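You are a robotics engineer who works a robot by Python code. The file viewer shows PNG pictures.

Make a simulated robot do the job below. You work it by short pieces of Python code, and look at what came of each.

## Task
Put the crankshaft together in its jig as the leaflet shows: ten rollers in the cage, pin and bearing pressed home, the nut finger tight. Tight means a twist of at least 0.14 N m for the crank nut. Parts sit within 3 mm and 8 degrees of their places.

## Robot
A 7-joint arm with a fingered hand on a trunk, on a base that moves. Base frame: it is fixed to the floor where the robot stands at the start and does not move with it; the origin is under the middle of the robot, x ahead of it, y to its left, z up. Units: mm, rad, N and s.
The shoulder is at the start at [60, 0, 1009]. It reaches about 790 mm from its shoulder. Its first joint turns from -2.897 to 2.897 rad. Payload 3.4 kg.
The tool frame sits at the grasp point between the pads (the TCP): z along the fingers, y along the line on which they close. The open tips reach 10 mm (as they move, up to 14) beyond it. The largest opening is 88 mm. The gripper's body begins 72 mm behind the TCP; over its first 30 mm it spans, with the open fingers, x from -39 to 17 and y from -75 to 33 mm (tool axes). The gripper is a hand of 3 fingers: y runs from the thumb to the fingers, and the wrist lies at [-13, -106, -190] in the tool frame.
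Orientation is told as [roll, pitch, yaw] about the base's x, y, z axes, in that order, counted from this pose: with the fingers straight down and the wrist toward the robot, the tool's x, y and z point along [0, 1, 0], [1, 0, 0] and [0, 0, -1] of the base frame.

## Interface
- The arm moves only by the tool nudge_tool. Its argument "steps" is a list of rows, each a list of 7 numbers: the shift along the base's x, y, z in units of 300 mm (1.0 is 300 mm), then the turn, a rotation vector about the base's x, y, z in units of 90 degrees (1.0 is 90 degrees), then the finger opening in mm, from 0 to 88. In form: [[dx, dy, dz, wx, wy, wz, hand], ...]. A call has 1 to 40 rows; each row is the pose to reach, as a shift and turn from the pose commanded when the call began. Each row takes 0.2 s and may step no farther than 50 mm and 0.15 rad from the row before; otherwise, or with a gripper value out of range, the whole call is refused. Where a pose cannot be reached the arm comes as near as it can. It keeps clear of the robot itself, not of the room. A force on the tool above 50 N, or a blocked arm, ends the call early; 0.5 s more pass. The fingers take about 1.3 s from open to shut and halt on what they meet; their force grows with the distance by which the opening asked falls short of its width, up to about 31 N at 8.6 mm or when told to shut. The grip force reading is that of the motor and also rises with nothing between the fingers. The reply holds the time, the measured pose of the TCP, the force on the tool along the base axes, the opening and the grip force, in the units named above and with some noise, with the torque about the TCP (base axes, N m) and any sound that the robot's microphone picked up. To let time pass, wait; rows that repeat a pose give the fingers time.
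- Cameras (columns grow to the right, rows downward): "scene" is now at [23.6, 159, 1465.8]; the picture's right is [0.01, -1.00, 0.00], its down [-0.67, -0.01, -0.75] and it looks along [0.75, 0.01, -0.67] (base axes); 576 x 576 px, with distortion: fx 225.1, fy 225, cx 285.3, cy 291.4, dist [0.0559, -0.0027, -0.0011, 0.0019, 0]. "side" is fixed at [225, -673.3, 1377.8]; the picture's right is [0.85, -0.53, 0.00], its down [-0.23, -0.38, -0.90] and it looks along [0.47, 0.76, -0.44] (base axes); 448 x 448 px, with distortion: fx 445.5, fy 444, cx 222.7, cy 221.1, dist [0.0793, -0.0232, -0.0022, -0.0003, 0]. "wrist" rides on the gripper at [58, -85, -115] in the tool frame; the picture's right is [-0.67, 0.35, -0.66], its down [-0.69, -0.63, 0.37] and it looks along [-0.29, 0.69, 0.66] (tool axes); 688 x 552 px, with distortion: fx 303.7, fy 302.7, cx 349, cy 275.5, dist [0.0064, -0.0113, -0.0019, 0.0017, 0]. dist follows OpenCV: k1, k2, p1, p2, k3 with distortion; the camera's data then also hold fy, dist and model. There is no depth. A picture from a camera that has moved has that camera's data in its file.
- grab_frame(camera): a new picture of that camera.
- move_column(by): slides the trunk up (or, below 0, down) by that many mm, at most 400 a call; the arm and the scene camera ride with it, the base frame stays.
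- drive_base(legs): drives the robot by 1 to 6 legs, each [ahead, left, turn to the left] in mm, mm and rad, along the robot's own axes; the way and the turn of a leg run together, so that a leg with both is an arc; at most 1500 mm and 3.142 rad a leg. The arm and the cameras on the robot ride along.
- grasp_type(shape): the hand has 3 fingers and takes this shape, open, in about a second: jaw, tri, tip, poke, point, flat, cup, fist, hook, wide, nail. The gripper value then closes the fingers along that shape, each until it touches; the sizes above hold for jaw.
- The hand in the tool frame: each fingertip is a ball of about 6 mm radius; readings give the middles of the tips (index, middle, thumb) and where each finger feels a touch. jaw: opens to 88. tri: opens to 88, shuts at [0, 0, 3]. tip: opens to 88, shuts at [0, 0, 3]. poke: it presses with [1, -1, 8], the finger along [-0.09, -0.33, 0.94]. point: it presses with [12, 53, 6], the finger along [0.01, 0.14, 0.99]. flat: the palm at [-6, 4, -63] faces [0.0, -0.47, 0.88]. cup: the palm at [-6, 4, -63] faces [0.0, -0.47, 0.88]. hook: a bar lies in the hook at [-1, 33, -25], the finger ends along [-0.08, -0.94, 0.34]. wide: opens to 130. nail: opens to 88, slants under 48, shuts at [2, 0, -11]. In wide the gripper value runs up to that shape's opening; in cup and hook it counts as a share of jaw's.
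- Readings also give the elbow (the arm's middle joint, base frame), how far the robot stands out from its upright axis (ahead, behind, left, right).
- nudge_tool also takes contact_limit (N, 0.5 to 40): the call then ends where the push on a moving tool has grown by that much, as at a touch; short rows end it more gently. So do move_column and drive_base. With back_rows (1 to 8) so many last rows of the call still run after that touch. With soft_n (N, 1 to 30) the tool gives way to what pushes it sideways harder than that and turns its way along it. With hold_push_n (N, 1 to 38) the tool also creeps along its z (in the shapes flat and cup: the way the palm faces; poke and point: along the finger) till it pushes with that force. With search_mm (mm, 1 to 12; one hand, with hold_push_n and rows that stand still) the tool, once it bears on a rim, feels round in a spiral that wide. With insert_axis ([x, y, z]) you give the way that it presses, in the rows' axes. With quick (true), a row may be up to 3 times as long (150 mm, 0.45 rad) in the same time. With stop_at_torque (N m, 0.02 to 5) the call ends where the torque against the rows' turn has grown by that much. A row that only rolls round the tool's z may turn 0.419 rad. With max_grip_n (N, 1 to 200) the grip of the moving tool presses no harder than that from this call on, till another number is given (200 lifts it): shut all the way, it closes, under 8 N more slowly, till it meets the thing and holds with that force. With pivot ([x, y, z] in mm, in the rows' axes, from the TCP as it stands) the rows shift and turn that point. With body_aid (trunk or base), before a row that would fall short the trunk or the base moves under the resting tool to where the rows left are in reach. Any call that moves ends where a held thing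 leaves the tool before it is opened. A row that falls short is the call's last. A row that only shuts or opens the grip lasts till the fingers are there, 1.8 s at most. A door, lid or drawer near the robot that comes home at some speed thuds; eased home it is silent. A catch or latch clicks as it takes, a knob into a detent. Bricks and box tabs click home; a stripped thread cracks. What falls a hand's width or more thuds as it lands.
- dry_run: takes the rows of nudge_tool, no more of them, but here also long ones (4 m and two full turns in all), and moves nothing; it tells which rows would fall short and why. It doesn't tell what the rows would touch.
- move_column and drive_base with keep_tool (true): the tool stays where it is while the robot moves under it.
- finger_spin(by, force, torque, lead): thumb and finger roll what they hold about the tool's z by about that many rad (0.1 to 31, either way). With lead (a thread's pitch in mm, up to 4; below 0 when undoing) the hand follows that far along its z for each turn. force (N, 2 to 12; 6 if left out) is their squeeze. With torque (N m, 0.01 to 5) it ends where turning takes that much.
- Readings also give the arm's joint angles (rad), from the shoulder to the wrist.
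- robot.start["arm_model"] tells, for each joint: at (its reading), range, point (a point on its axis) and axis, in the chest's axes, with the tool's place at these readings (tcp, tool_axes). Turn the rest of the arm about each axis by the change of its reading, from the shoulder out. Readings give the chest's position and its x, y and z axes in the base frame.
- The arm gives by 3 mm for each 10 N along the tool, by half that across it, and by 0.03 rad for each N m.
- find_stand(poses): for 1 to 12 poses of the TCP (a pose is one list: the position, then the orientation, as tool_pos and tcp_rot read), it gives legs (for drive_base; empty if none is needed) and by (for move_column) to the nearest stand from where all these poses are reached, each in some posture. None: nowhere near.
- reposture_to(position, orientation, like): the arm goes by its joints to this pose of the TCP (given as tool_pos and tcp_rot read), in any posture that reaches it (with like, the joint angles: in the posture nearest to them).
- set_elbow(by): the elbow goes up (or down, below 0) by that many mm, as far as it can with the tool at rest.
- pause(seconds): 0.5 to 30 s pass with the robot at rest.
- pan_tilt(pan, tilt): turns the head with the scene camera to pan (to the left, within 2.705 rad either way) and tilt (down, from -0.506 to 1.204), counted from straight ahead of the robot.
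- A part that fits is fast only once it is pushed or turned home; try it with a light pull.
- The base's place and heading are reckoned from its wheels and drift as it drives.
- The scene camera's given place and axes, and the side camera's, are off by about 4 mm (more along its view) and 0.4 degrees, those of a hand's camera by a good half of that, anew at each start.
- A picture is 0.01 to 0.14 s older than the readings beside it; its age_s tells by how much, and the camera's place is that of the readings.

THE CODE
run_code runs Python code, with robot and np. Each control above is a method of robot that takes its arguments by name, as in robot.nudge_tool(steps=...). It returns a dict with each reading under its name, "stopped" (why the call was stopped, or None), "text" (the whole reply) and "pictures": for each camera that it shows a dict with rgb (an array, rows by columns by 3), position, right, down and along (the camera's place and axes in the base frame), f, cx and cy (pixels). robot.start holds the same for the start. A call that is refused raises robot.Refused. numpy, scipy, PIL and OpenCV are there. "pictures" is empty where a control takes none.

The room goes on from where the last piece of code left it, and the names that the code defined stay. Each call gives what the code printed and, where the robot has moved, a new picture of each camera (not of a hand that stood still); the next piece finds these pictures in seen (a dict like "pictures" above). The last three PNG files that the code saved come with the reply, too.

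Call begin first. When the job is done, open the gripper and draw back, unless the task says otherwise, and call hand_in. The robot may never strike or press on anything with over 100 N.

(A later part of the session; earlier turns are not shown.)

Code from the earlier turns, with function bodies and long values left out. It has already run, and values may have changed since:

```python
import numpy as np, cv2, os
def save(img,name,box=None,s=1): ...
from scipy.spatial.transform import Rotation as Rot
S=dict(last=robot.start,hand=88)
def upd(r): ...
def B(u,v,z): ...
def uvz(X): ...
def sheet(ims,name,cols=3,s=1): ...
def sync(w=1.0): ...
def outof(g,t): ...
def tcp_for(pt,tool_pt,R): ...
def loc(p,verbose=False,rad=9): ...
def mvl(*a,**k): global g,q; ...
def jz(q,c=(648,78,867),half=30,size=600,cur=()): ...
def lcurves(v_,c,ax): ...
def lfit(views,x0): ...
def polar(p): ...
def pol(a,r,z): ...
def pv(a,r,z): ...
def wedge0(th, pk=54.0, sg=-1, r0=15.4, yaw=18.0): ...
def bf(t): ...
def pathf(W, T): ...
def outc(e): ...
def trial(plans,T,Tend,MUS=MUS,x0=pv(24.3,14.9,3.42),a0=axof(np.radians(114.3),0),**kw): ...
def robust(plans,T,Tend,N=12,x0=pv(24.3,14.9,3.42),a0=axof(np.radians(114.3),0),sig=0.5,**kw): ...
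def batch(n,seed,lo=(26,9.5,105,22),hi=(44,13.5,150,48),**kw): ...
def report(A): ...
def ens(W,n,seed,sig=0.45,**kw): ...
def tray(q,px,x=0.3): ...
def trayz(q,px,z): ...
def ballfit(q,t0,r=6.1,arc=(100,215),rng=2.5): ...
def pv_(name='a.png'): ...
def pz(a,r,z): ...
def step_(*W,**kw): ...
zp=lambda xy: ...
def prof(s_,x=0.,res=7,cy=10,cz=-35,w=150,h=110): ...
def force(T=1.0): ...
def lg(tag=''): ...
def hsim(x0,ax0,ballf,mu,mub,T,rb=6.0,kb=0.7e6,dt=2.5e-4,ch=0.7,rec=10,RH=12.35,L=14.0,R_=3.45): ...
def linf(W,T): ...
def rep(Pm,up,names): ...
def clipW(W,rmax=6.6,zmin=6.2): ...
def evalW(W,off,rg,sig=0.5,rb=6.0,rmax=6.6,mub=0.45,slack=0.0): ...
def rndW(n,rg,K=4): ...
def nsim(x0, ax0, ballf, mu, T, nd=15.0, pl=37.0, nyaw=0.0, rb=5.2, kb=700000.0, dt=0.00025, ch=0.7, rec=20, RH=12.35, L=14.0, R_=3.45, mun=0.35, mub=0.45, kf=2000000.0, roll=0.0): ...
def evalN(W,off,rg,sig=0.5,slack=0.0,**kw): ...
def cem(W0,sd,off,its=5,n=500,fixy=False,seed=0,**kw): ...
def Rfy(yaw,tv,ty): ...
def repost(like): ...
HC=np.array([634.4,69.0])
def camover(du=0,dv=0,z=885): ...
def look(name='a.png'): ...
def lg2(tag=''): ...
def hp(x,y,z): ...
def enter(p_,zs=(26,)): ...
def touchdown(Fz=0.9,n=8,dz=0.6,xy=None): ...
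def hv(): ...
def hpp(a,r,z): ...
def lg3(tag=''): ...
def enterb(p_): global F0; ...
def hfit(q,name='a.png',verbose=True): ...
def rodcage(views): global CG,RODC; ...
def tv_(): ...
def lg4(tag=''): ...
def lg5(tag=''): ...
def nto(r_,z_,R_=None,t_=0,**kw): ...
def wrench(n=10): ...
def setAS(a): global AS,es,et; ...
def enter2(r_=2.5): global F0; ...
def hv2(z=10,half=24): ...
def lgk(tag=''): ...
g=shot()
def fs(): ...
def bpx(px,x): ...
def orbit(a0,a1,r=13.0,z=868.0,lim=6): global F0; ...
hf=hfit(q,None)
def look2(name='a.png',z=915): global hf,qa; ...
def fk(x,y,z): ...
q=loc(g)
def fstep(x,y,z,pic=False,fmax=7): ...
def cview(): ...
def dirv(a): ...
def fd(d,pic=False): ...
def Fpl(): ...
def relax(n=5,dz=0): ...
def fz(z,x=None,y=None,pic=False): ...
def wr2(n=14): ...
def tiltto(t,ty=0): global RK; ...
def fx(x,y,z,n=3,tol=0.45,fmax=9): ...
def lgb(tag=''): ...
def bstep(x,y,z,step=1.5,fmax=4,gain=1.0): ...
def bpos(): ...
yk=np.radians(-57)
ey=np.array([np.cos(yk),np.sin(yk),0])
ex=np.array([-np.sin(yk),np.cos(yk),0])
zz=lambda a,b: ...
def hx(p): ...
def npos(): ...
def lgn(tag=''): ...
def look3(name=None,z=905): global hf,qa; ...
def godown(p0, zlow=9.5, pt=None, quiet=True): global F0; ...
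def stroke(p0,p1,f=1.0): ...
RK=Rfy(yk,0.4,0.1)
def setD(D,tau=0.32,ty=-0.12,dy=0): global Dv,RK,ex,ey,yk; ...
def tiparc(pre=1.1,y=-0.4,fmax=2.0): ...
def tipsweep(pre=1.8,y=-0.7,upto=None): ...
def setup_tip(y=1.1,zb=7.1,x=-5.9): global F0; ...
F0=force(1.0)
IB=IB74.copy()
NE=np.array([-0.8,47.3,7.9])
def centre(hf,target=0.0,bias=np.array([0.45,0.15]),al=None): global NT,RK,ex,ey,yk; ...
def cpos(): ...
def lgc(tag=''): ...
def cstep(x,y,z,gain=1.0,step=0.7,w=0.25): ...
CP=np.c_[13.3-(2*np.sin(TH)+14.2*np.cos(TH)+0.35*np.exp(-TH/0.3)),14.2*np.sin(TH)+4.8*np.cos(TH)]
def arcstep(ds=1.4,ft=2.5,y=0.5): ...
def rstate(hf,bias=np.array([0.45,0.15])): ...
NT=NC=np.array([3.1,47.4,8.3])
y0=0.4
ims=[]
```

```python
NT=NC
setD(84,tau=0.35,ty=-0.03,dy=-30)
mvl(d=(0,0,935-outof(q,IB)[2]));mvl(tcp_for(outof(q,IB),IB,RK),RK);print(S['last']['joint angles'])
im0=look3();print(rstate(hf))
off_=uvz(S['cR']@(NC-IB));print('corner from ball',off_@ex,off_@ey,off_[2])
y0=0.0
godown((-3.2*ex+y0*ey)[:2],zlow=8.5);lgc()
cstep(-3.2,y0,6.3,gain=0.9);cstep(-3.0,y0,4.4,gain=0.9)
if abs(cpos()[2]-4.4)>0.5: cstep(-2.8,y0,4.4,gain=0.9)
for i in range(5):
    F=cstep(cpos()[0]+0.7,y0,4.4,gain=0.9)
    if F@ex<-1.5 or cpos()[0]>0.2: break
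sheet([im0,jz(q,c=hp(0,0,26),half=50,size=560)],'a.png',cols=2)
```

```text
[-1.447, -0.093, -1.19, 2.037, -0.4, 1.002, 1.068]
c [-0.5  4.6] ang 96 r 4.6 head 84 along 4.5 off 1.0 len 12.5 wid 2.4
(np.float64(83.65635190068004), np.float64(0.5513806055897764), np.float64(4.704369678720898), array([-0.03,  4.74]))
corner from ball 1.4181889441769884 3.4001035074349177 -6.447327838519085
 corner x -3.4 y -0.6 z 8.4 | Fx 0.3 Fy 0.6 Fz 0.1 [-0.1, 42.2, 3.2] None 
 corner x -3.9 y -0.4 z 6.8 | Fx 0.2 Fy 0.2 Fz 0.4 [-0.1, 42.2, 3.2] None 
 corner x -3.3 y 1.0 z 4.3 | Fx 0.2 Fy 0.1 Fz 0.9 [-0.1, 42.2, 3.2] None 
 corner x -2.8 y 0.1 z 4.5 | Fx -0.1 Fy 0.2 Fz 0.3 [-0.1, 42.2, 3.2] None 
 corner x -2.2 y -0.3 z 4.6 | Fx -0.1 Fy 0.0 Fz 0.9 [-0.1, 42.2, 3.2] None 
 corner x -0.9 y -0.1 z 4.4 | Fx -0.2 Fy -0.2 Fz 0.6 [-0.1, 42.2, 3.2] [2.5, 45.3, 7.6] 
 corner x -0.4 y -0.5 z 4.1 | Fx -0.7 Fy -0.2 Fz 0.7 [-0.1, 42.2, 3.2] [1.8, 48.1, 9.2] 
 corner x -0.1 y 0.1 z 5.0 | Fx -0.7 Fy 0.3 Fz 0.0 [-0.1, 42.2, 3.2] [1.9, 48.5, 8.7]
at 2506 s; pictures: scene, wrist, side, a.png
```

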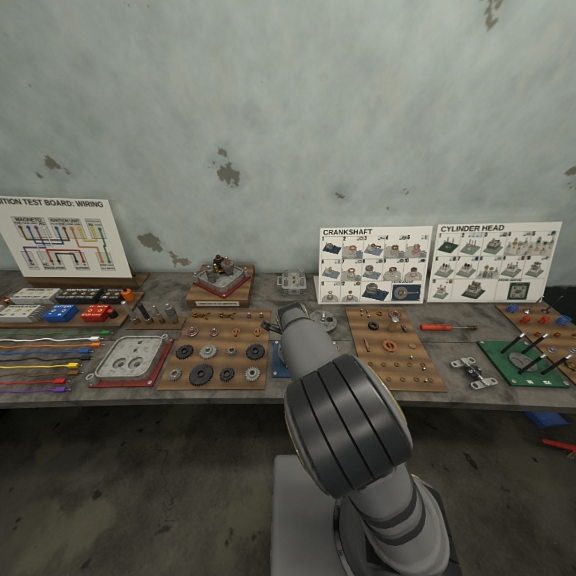

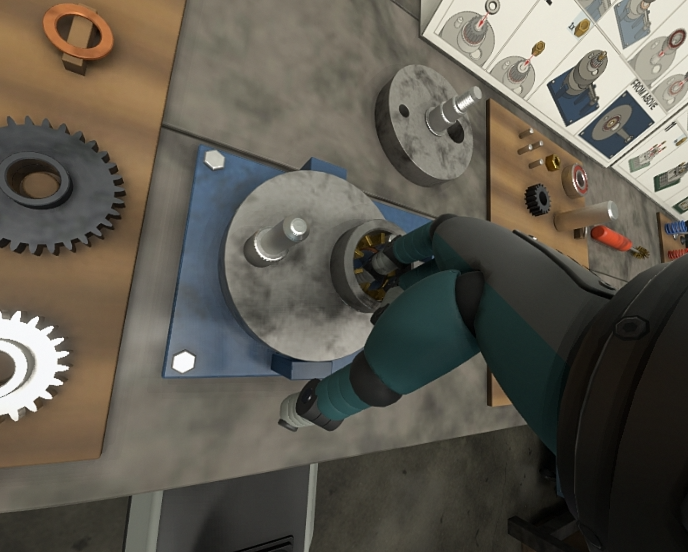

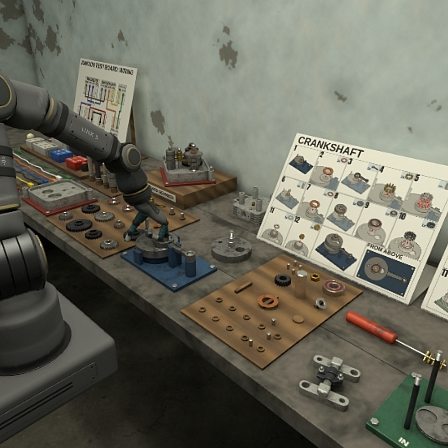

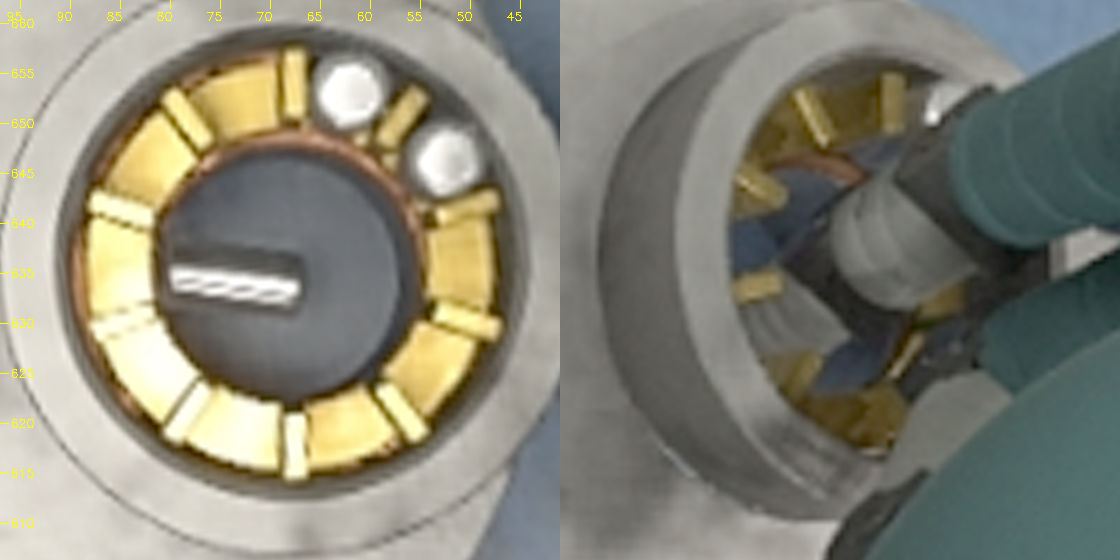

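```python
for i in range(3):
    F=cstep(cpos()[0]+0.6,0,4.6,gain=0.9,w=0.0)
    if F@ex<-1.5 or cpos()[0]>1.0: break
if (fs()-F0)@ex<-1.2:
    CP[:,0]+=cpos()[0]-CP[0,0]
    for k in range(16):
        i,fr=arcstep(ds=1.2,ft=2.0,y=0)
        if i>=45 or fr<0.3: break
save(jz(q,c=hp(0,0,26),half=50,size=700),'a.png')
```

```text
corner x 0.1 y 0.1 z 5.0 | Fx -1.0 Fy 0.0 Fz 0.4 [-0.1, 42.2, 3.2] [1.5, 47.3, 8.2] 
 corner x 0.1 y 0.6 z 4.6 | Fx -2.0 Fy -0.3 Fz 2.8 [-0.1, 42.2, 3.2] [2.5, 46.5, 7.0] 
th 3 fr 2.4 dr 0.0 corner x 0.1 y -0.4 z 5.4 | Fx -2.4 Fy -0.4 Fz 0.2 [0.0, 43.0, 4.2] [1.7, 47.8, 8.9] 
th 6 fr 3.1 dr 0.1 corner x -0.1 y -0.7 z 6.2 | Fx -3.1 Fy 0.6 Fz -0.0 [-0.3, 42.1, 2.8] [2.0, 47.8, 8.7] 
th 13 fr 3.0 dr 0.3 corner x -0.1 y 0.6 z 7.9 | Fx -3.0 Fy 0.0 Fz 0.6 [-0.3, 42.1, 2.8] [1.6, 47.3, 7.1] 
th 17 fr 2.4 dr 0.2 corner x 0.2 y 0.3 z 8.7 | Fx -2.4 Fy 0.3 Fz 0.6 [-0.3, 42.1, 2.8] [2.2, 48.1, 8.1] 
th 24 fr 0.2 dr -0.1 corner x 0.9 y 0.3 z 10.2 | Fx -0.1 Fy -0.1 Fz 0.3 [-0.2, 43.1, 3.4] None
at 2518 s; pictures: scene, wrist, side, a.png
```

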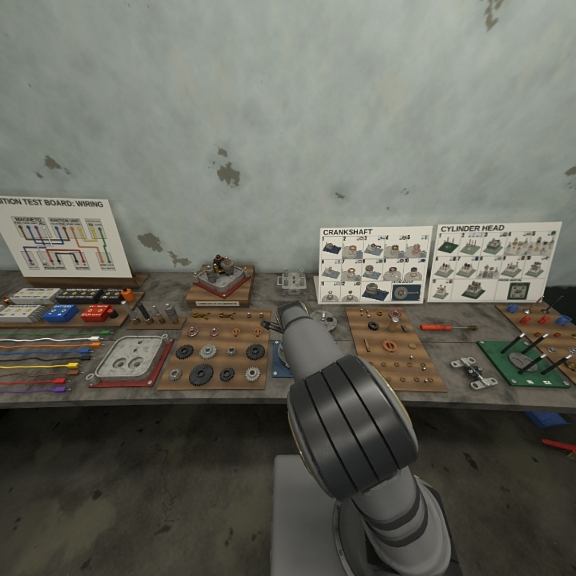

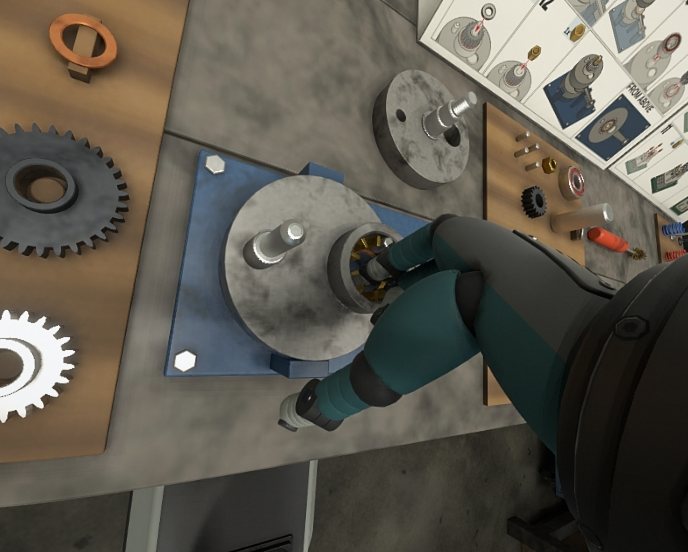

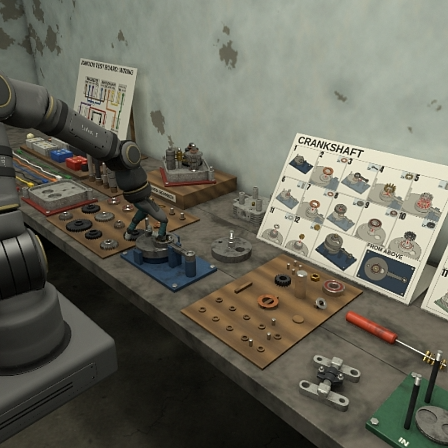

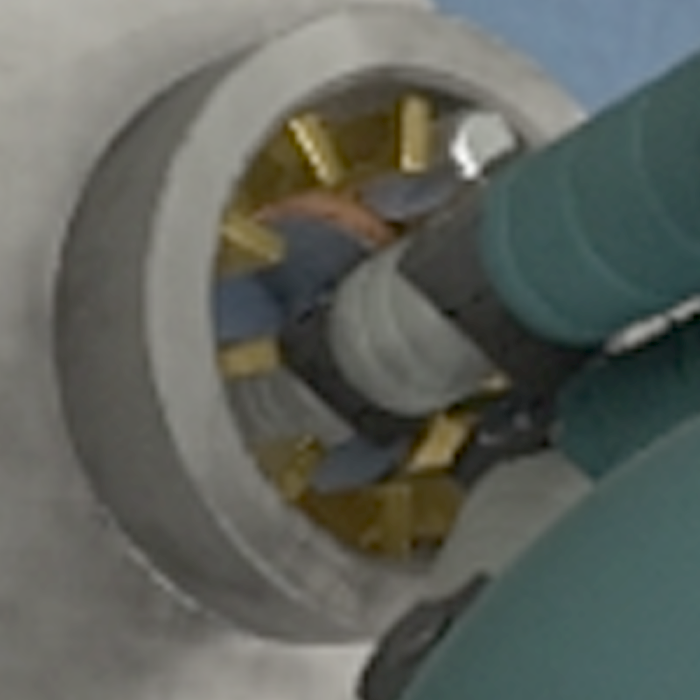

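```python
for i in range(3):
    mvl(d=0.7*(0.93*ex+np.array([0,0,-0.37])),step=0.4,hold=6,w=0.0);lgc()
    if (fs()-F0)@ex<-0.9: break
save(jz(q,c=hp(0,0,26),half=50,size=700),'a.png')
```

```text
corner x 1.6 y -0.1 z 9.8 | Fx 0.3 Fy 0.2 Fz 0.1 [-0.2, 43.1, 3.4] None 
 corner x 1.6 y -0.1 z 9.8 | Fx -0.1 Fy 0.2 Fz 0.4 [-0.2, 43.1, 3.4] None 
 corner x 2.6 y -0.5 z 9.5 | Fx 0.0 Fy 0.1 Fz 0.0 [-0.2, 43.1, 3.4] None
at 2523 s; pictures: scene, wrist, side, a.png
```

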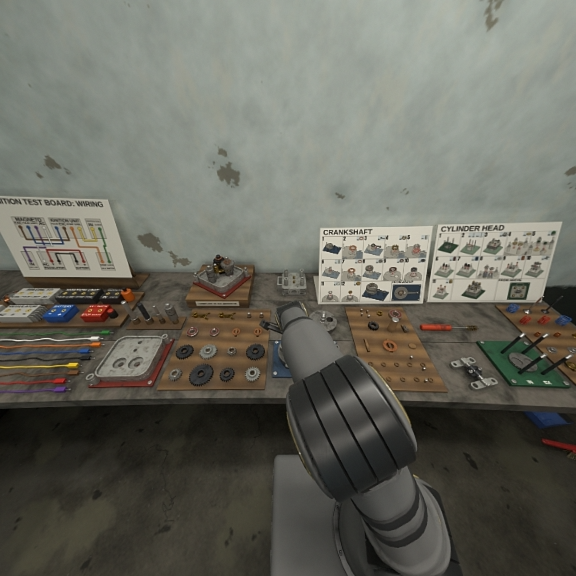

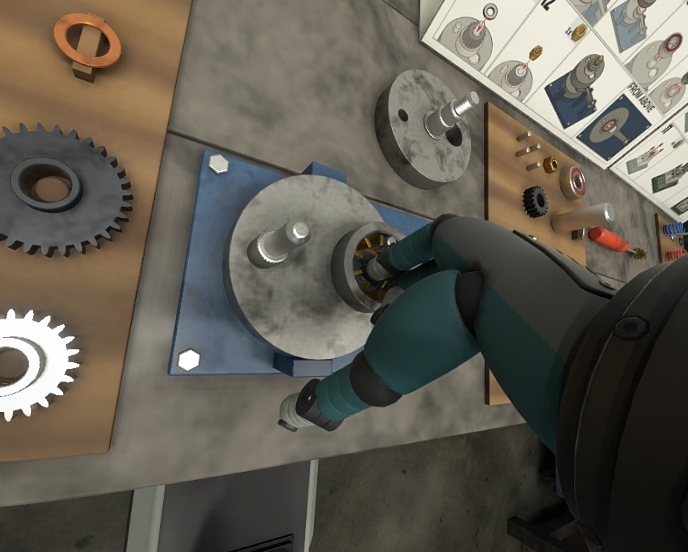

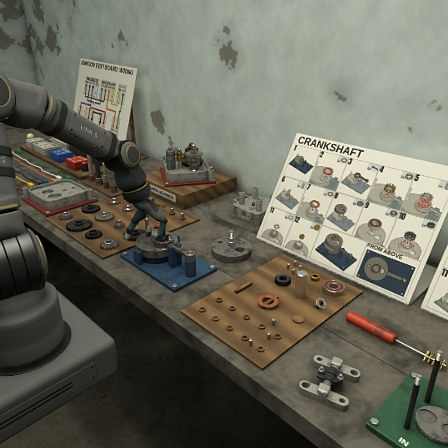

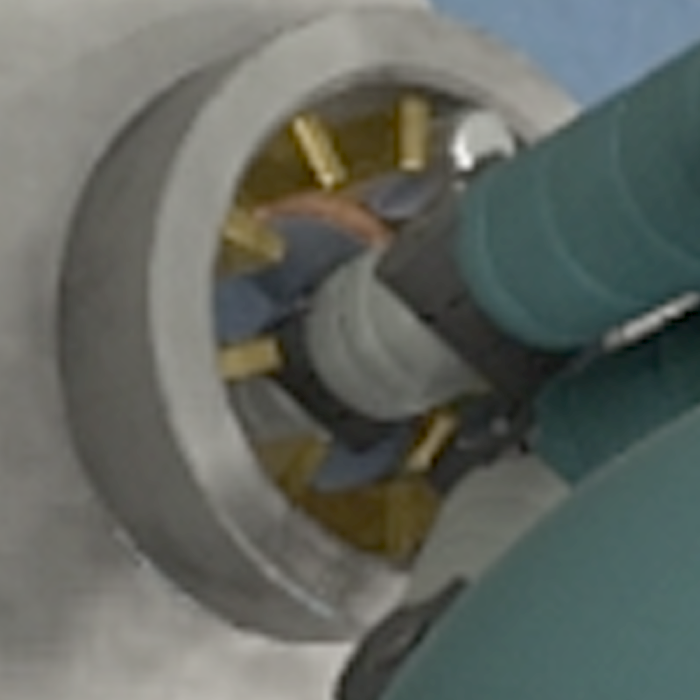

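```python
mvl(d=fk(0,-2,24)-outof(q,IB)+[0,0,2],step=1.5);mvl(d=(0,0,30),step=5);mvl(d=(0,0,110))
repost([0.1,0.2,0.1,1.8,-0.3,1.1,1.2]);mvl(d=(0,0,-60))
im1=look3('a.png');print(rstate(hf),S['last']['joint angles'])
```

```text
[-1.225, 0.003, -0.794, 1.805, -0.288, 1.227, 1.134] [285.8, 39.2, 1268.3] None
c [0.1 3.4] ang 89 r 3.4 head 90 along 3.4 off -0.1 len 12.5 wid 2.0
(np.float64(90.00054328176384), np.float64(-0.5053453036255907), np.float64(3.5499938365043135), array([0.51, 3.55])) [-0.974, 0.148, -0.867, 1.997, -0.145, 0.859, 0.827]
at 2533 s; pictures: scene, wrist, side, a.png
```

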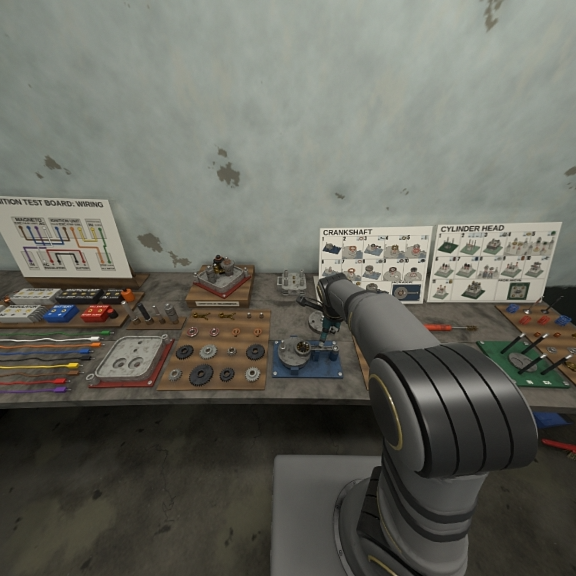

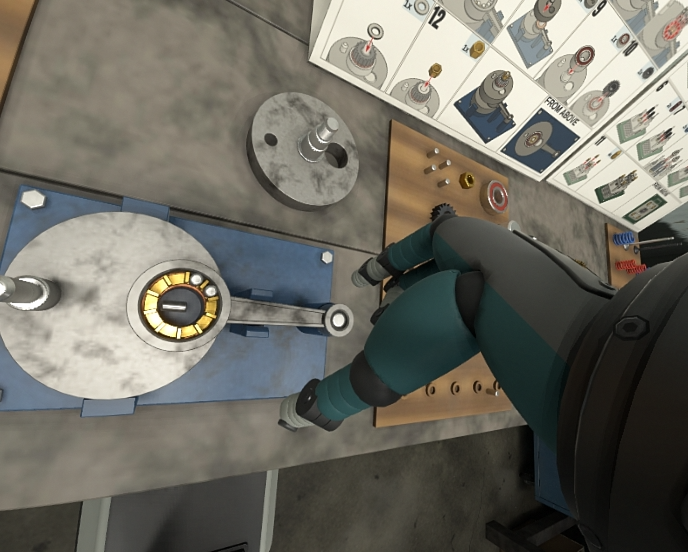

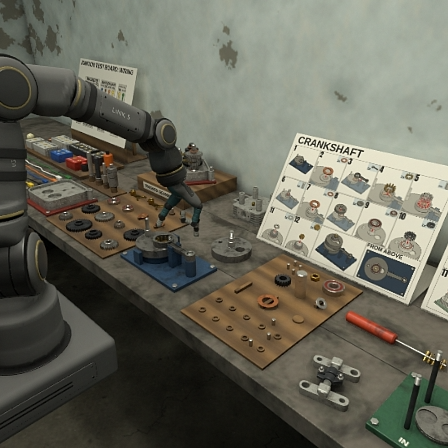

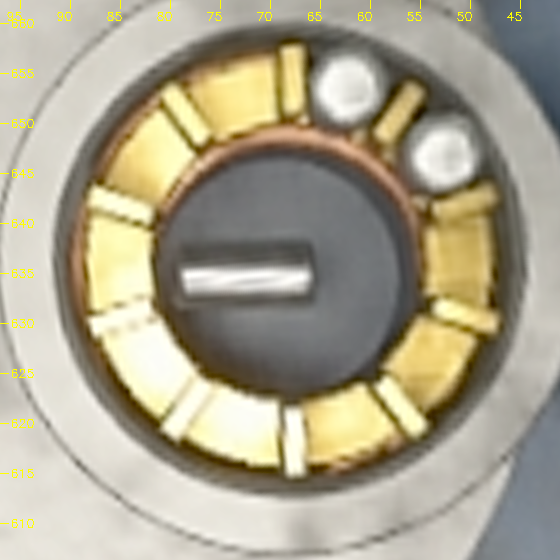

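```python
NT=NC=np.array([2.0,47.8,8.5])
def press_end(y0,zc=4.3,x0=-4.4,f=2.0):
    godown((x0*ex+y0*ey)[:2],zlow=8.5);lgc()
    cstep(x0,y0,6.0,gain=0.9);cstep(x0+0.8,y0,zc,gain=0.9)
    cstep(-2.6,y0,zc,gain=0.9)
    if abs(cpos()[2]-zc)>0.4 or abs(cpos()[1]-y0)>0.5: cstep(-2.4,y0,zc,gain=0.9)
    for i in range(6):
        c=cpos();F=cstep(c[0]+0.65,c[1]+0.5*(y0-c[1]),c[2]+0.4*(zc-c[2]),w=0.0)
        if F@ex<-f+0.5: return True
        if cpos()[0]>0.3: return False
    return False
def fastarc(th1=76,nrow=8,extra=0.6):
    global g,q
    b=cpos()[2]-0.4;F=-(fs()-F0)@ex;pre0=0.55*F;rows=[]
    def P(th,pre):
        X=(6.9-b)*np.sin(th)+14.2*np.cos(th)+0.35*np.exp(-th/0.3);Z=14.2*np.sin(th)+b*np.cos(th)
        T=np.array([0,6.9*np.cos(th)]);n=np.array([X,Z])-T;n/=np.linalg.norm(n);return np.array([X,Z])-pre*n
    p0=P(0,pre0)
    for k in range(1,nrow+1):
        th=np.radians(th1)*k/nrow;d=P(th,max(pre0,1.3)+extra*min(1,k/3))-p0;v=-d[0]*ex+np.array([0,0,d[1]]);rows.append([float(x) for x in list(B(*v)/300)+[0,0,0,S['hand']]])
    rows+=[rows[-1]]*4
    upd(robot.nudge_tool(steps=rows));S['cp']=S['cp']+B(*v);g=sync(0.0);q=loc(g);lgc('end')
setD(89,tau=0.35,ty=-0.03,dy=-30)
mvl(tcp_for(outof(q,IB),IB,RK),RK)
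if press_end(0.6): fastarc()
save(jz(q,c=hp(0,0,26),half=50,size=700),'a.png')
```

```text
corner x -4.6 y 0.7 z 8.1 | Fx -0.5 Fy -0.2 Fz -0.2 [-0.2, 43.1, 3.4] None 
 corner x -4.0 y 1.1 z 6.7 | Fx -0.1 Fy 0.2 Fz -0.5 [-0.2, 43.1, 3.4] None 
 corner x -3.6 y 0.4 z 5.1 | Fx -0.3 Fy -0.1 Fz 0.2 [0.0, 43.3, 2.9] None 
 corner x -3.0 y 1.1 z 3.8 | Fx -0.4 Fy 0.1 Fz 0.0 [0.0, 43.3, 2.9] None 
 corner x -2.3 y 0.8 z 4.6 | Fx -0.4 Fy 0.1 Fz -0.2 [0.0, 43.3, 2.9] None 
 corner x -1.8 y 0.3 z 4.6 | Fx -0.8 Fy 0.2 Fz 0.5 [0.6, 42.6, 3.5] [1.8, 46.3, 8.1] 
 corner x -1.1 y -0.0 z 4.2 | Fx -1.1 Fy 0.2 Fz 1.1 [0.6, 42.6, 3.5] [1.4, 46.6, 7.3] 
 corner x -1.1 y 0.3 z 4.1 | Fx -1.6 Fy -0.3 Fz 1.0 [-0.2, 43.1, 3.0] [2.3, 48.0, 6.7] 
end corner x 7.8 y 0.9 z 13.7 | Fx -1.5 Fy 0.3 Fz 1.1 [-0.3, 41.7, 3.2] [1.7, 43.3, 6.7]
at 2557 s; pictures: scene, wrist, side, a.png
```

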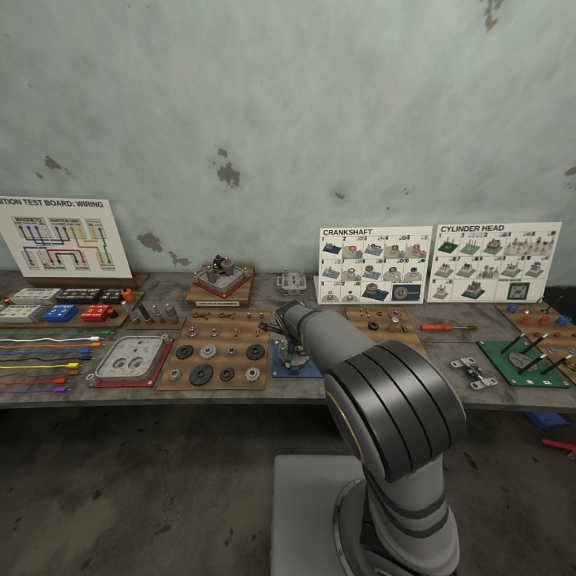

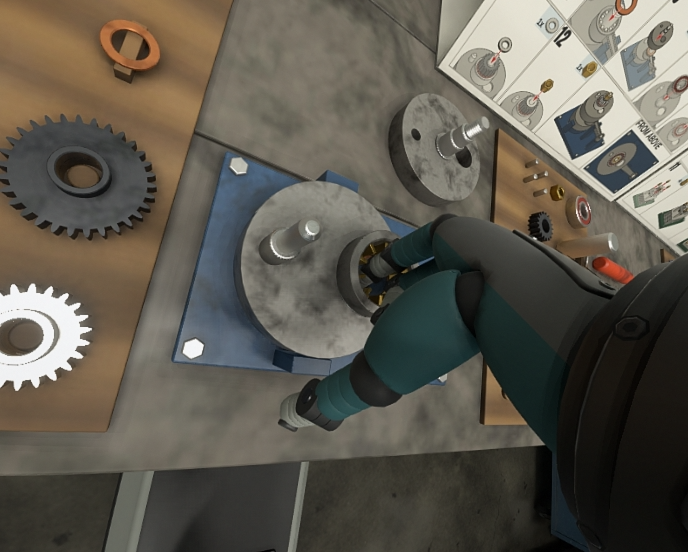

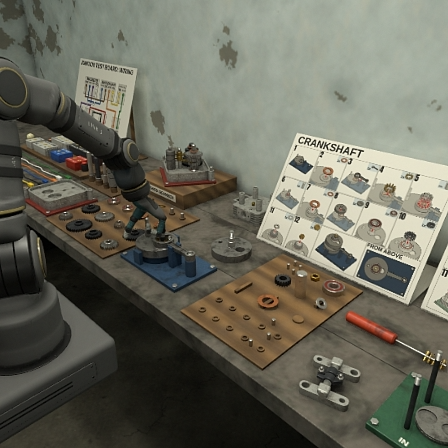

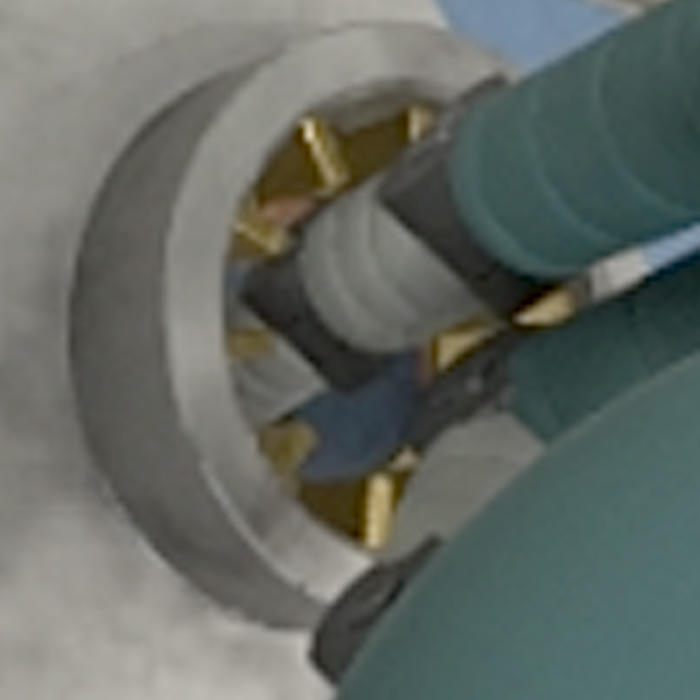

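```python
mvl(d=np.array([0,0,2.0])-0.3*ex,step=0.3,hold=5);lgc()
mvl(d=np.array([0,0,2.5])-1.2*ex,step=0.4,hold=5);lgc()
mvl(d=fk(1,-1,32)-outof(q,IB),step=1.5)
im1=look3('a.png')
```

```text
corner x 7.5 y 0.8 z 15.1 | Fx -0.2 Fy 0.1 Fz -0.4 [-0.1, 42.9, 2.8] None 
 corner x 6.6 y 1.0 z 17.4 | Fx -0.3 Fy 0.1 Fz -0.1 [-0.1, 42.9, 2.8] None 
c [ 0.2 -3.4] ang 274 r 3.4 head 332 along 1.8 off -2.9 len 12.5 wid 2.0
at 2566 s; pictures: scene, wrist, side, a.png
```

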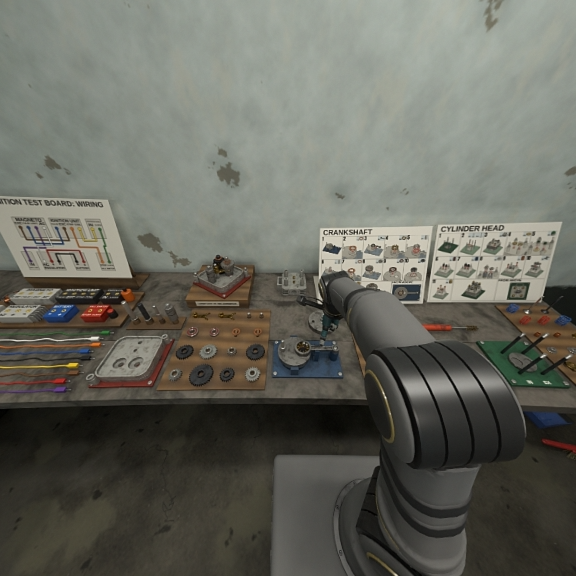

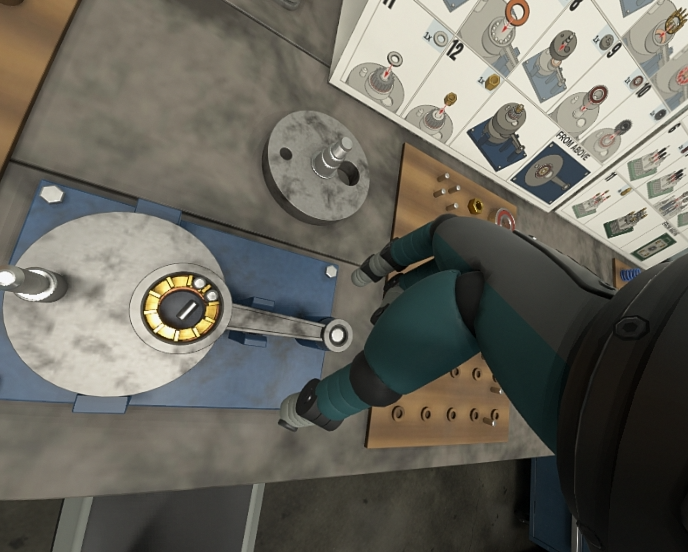

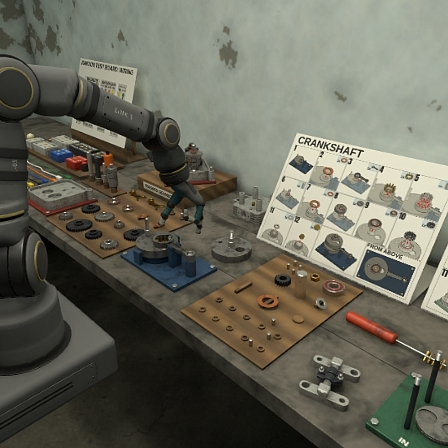

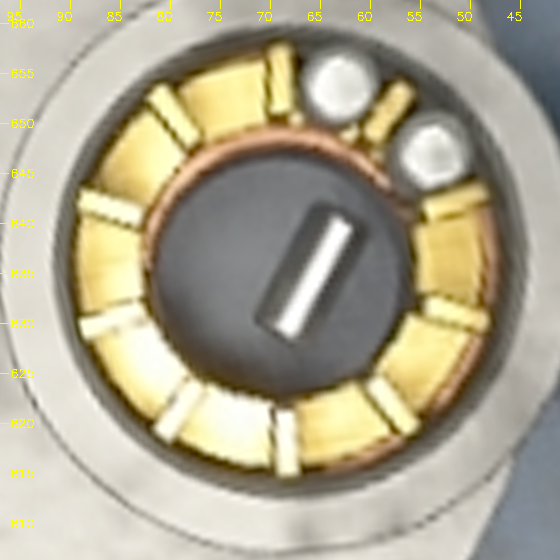

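```python
def rstate(hf,bias=np.array([0.75,0.25])):
    c=hf['c']-HC;h=np.degrees(hf['h'])%180
    if h<60: h+=180
    n_=dirv(h+90)[:2];c=c+n_*np.sign(n_@bias)*0.7
    return h,c@n_,c@dirv(h)[:2],c
def centre(hf,target=0.0,al=4.6):
    global yk,ex,ey,RK,NT
    h,off,along,c=rstate(hf);a_=dirv(h)[:2];n_=dirv(h+90)[:2];m=np.clip(target-off,-2.4,2.4)
    yk=np.radians(np.clip(h-180,-75,60));ey=dirv(np.degrees(yk));ex=dirv(np.degrees(yk)+90);RK=Rfy(yk,0.4,0.12);NT=NE
    if np.linalg.norm(Rot.from_matrix(RK@S['cR'].T).as_rotvec())>0.05:
        mvl(d=(0,0,935-outof(q,IB)[2]));mvl(tcp_for(hp(0,0,105),IB,RK),RK)
    dr=np.clip(al-along,0,3.6);s=np.clip(4.0-dr,0.4,2.0)
    p0=(off-m/2)*n_+s*a_;p1=p0+2*m*n_+dr*a_;print('off %.1f along %.1f'%(off,along),p0.round(1),p1.round(1))
    stroke(p0,p1)
def lineup(n=5):
    ims=[]
    for k in range(n):
        h,off,al,c=rstate(hf);print('state %.0f %.1f %.1f'%(h,off,al))
        if abs(off)<0.8 and al>3.2: break
        centre(hf);ims.append(look3())
    print(rstate(hf),S['last']['joint angles'])
    if ims: sheet(ims,'a.png',cols=3,s=0.7)
lineup()
```

```text
state 152 2.2 -1.8
off 2.2 along -1.8 [-1.9 -2.8] [-3.   2.9]
down nail [-2.  -2.7  7.6] F [ 0.3 -0.3  1.2] [None, None, None] 
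end  nail [-3.6  2.5  7. ] F [ 0.  -0.8  1.5] [None, None, None] 
c [-1.  -2.1] ang 244 r 2.3 head 331 along 0.1 off -2.3 len 12.8 wid 2.0
state 151 1.6 -0.1
off 1.6 along -0.1 [-1.5 -1.9] [-3.1  2.6]
down nail [-1.7 -1.8  6.6] F [ 0.2 -0.1  1.2] [None, None, None] 
end  nail [-3.2  2.3  6.7] F [-0.1 -0.3  1.1] [None, None, None] 
c [-4.7  1.5] ang 163 r 4.9 head 149 along 4.8 off 1.1 len 12.1 wid 2.0
state 149 0.4 4.8
(np.float64(149.38050839652666), np.float64(0.4335113199200906), np.float64(4.775302999927082), array([-4.33,  2.06])) [-0.845, 0.14, -0.78, 1.995, 0.063, 0.789, 0.593]
at 2618 s; pictures: scene, wrist, side, a.png
```

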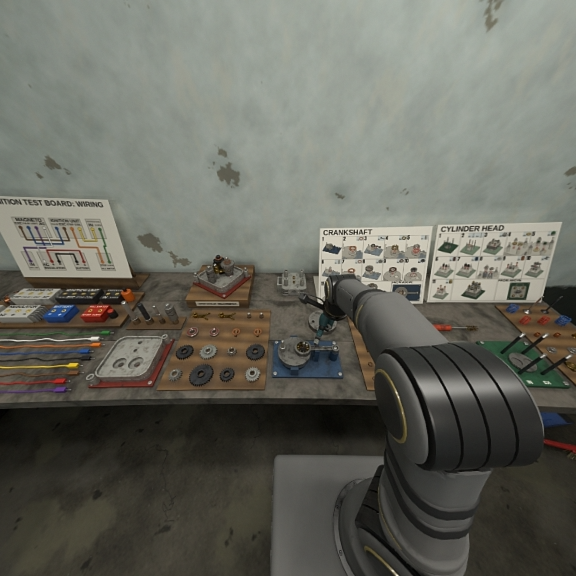

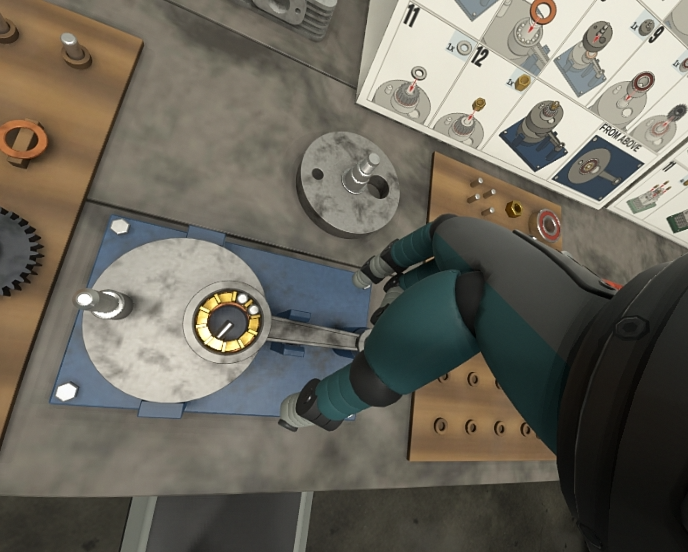

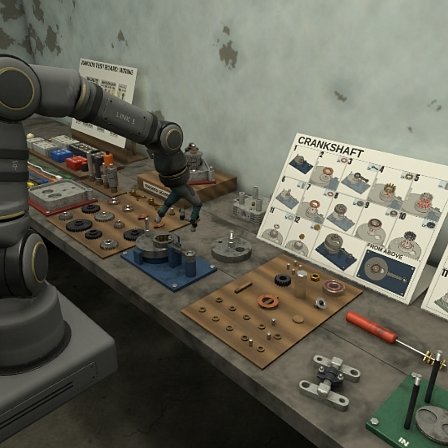

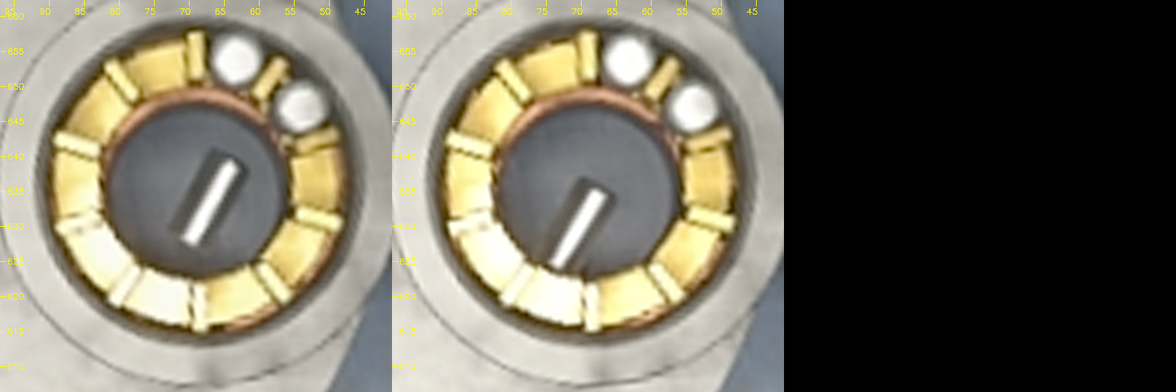

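```python
NT=NC;setD(150.5,tau=0.35,ty=-0.03,dy=-30)
mvl(d=(0,0,935-outof(q,IB)[2]));mvl(tcp_for(hp(0,0,105),IB,RK),RK);print(S['last']['joint angles'])
def arc2(xend=5.1,ft=1.6,y=0):
    for k in range(8):
        c=cpos();F=fs()-F0;n=np.array([c[0]-11.5,c[2]-4.0]);n/=np.linalg.norm(n);t=np.array([n[1],-n[0]]);fr=(F@ex)*n[0]+F[2]*n[1]
        if c[0]>xend-0.3 or fr<0.3: break
        d=min(1.1,xend-c[0]+0.1)*t+np.clip(0.3*(fr-ft),-0.5,0.4)*n
        mvl(d=d[0]*ex+np.array([0,0,d[1]])+np.clip(0.3*(y-c[1]),-0.3,0.3)*ey,step=0.6,hold=4,w=0.0);lgc('fr %.1f ->'%fr)
if press_end(-0.4,x0=-3.6):
    fastarc(th1=50,nrow=5,extra=0.5)
    arc2(y=-0.2)
save(jz(q,c=hp(0,0,26),half=50,size=700),'a.png')
```

```text
[-0.869, -0.028, -0.661, 2.021, 0.068, 0.855, -0.379]
 corner x -4.0 y -0.5 z 8.2 | Fx -0.4 Fy 0.3 Fz -0.1 [-1.4, 43.2, 3.5] None 
 corner x -2.4 y -0.7 z 7.0 | Fx -0.0 Fy 0.5 Fz -0.1 [-1.4, 43.2, 3.5] None 
 corner x -4.1 y -0.2 z 4.0 | Fx -0.1 Fy 0.6 Fz 0.5 [0.1, 42.3, 3.1] None 
 corner x -2.4 y -0.8 z 3.7 | Fx -0.6 Fy 0.1 Fz 0.2 [-1.2, 42.8, 2.9] None 
 corner x -1.8 y -0.4 z 4.5 | Fx -0.4 Fy 0.2 Fz -0.4 [-1.2, 42.8, 2.9] None 
 corner x -1.8 y -0.5 z 4.5 | Fx -0.5 Fy 0.3 Fz 0.2 [-1.2, 42.8, 2.9] None 
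 corner x -1.2 y -0.8 z 4.5 | Fx -1.9 Fy -0.1 Fz 0.2 [-0.1, 44.6, 3.6] [1.3, 48.4, 8.0] 
end corner x 2.5 y -0.5 z 13.5 | Fx -1.7 Fy 0.8 Fz 2.1 [-0.5, 41.6, 4.4] [2.7, 46.4, 8.1] 
fr 2.7 -> corner x 3.3 y -0.3 z 14.1 | Fx -0.3 Fy 0.2 Fz -0.2 [-0.1, 42.6, 2.6] None
at 2644 s; pictures: scene, wrist, side, a.png
```

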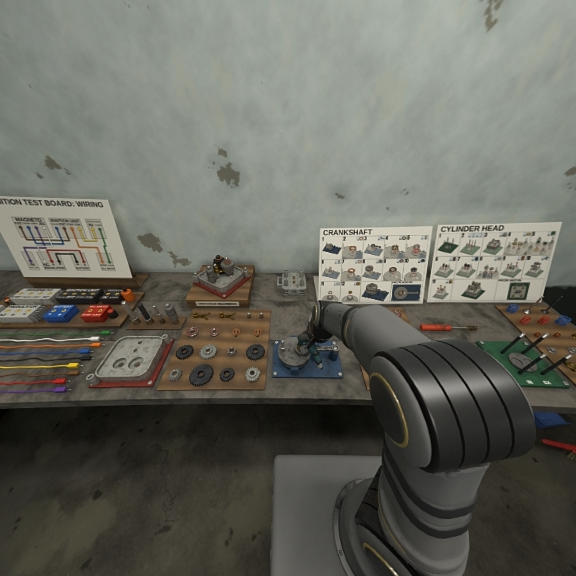

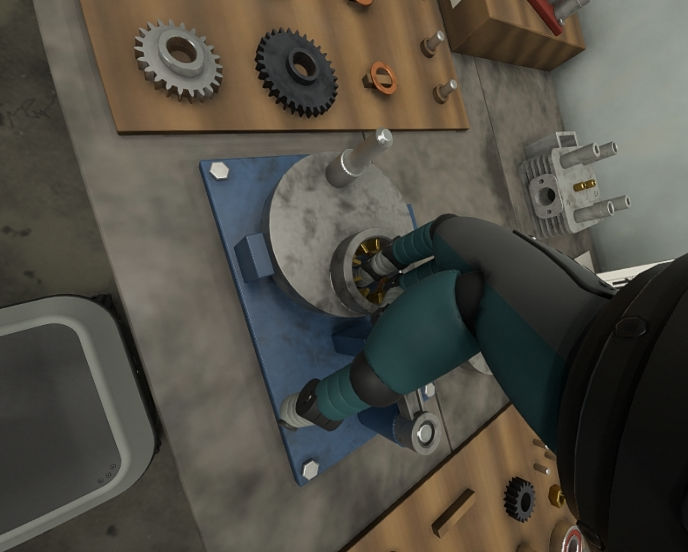

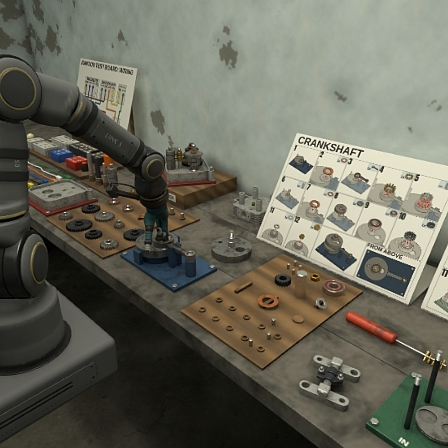

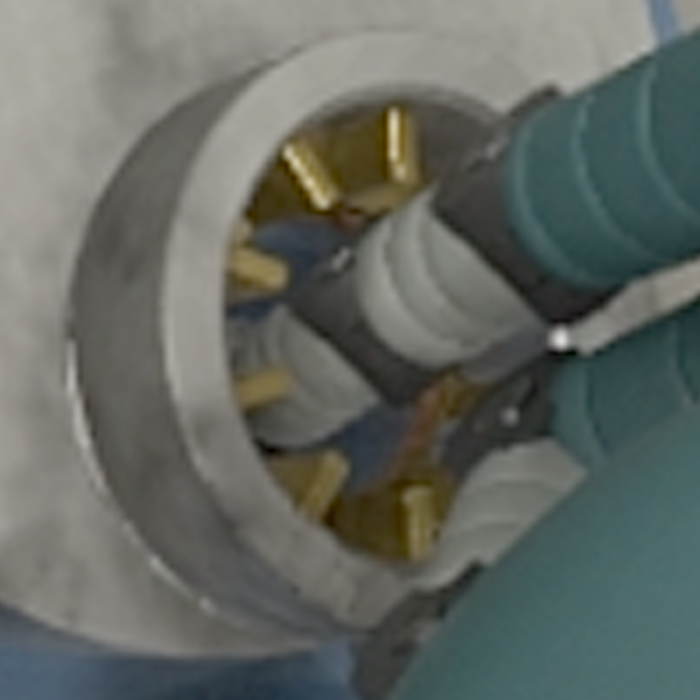

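```python
mvl(d=np.array([0,0,3.0])-0.5*ex,step=0.6,hold=3);mvl(d=fk(1,-1,32)-outof(q,IB),step=1.5)
im1=look3('a.png')
```

```text
c [-0.2  0.2] ang 128 r 0.3 head 167 along 0.2 off -0.2 len 12.6 wid 2.3
at 2651 s; pictures: scene, wrist, side, a.png
```

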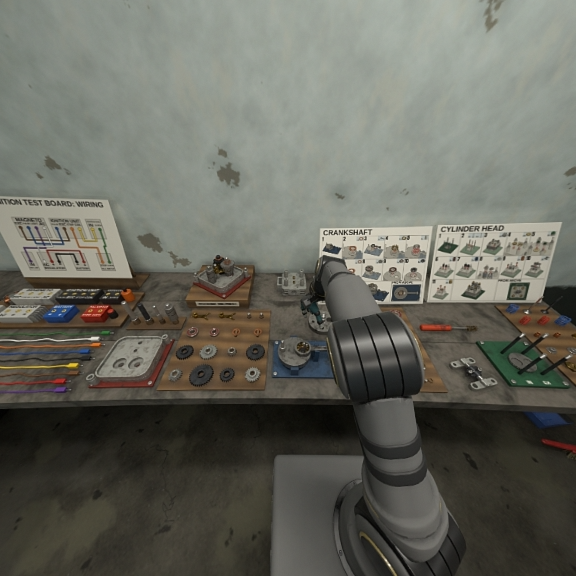

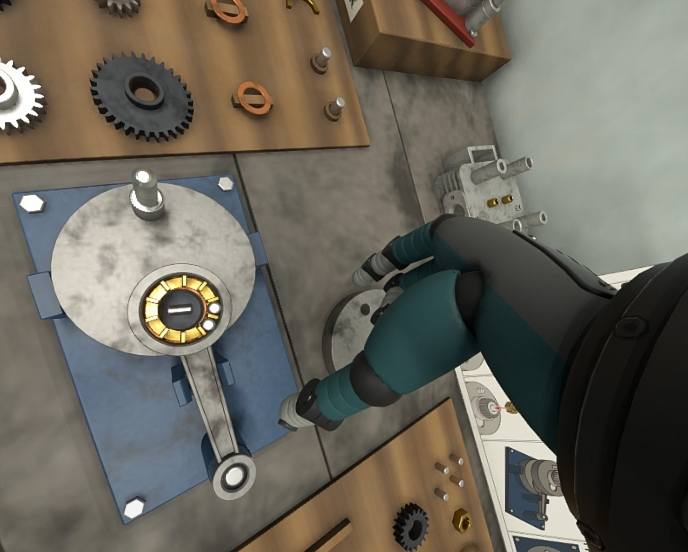

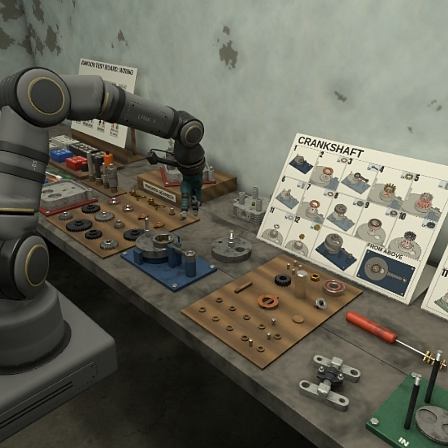

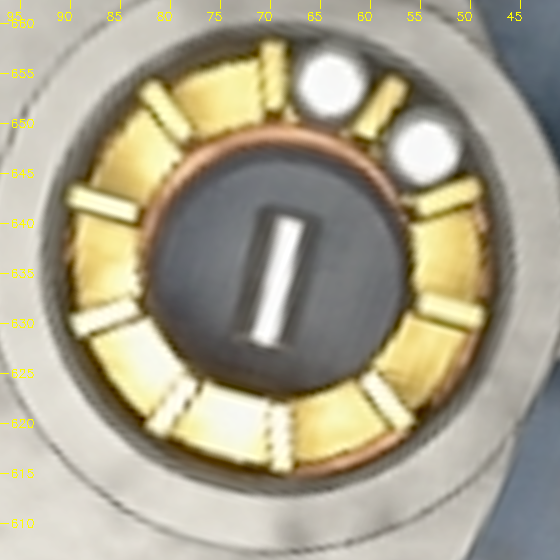

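```python
def rstate(hf):
    c=hf['c']-HC;h=np.degrees(hf['h'])%180
    if h<60: h+=180
    n_=dirv(h+90)[:2];c=c+n_*(n_@np.array([0.75,0.1]))
    return h,c@n_,c@dirv(h)[:2],c
lineup()
```

```text
state 167 -0.4 0.2
off -0.4 along 0.2 [-0.2  0.7] [-4.   0.7]
down nail [-0.6  0.9  6.8] F [-0.  -0.1  1.1] [[-1.4, 47.1, 7.3], None, None] 
end  nail [-4.1  0.3  7.1] F [ 0.1 -0.4  1.7] [None, None, None] 
c [-0.1  0.4] ang 100 r 0.4 head 167 along 0.2 off -0.4 len 12.5 wid 2.2
state 167 -0.6 0.2
off -0.6 along 0.2 [-0.2  1. ] [-4.   0.6]
down nail [0.1 0.8 6.6] F [ 0.2 -0.2  2.4] [[-1.2, 46.9, 8.7], None, None] 
end  nail [-4.1  1.5  6.5] F [ 0.2 -0.2  2.5] [None, None, None] 
c [-4.3  1.4] ang 163 r 4.5 head 168 along 4.5 off -0.4 len 12.2 wid 2.1
state 168 -0.7 4.5
(np.float64(167.52554541543896), np.float64(-0.6540144517878338), np.float64(4.517312370253302), array([-4.27,  1.61])) [-0.82, 0.229, -0.806, 1.915, 0.262, 0.81, 0.173]
at 2707 s; pictures: scene, wrist, side, a.png
```

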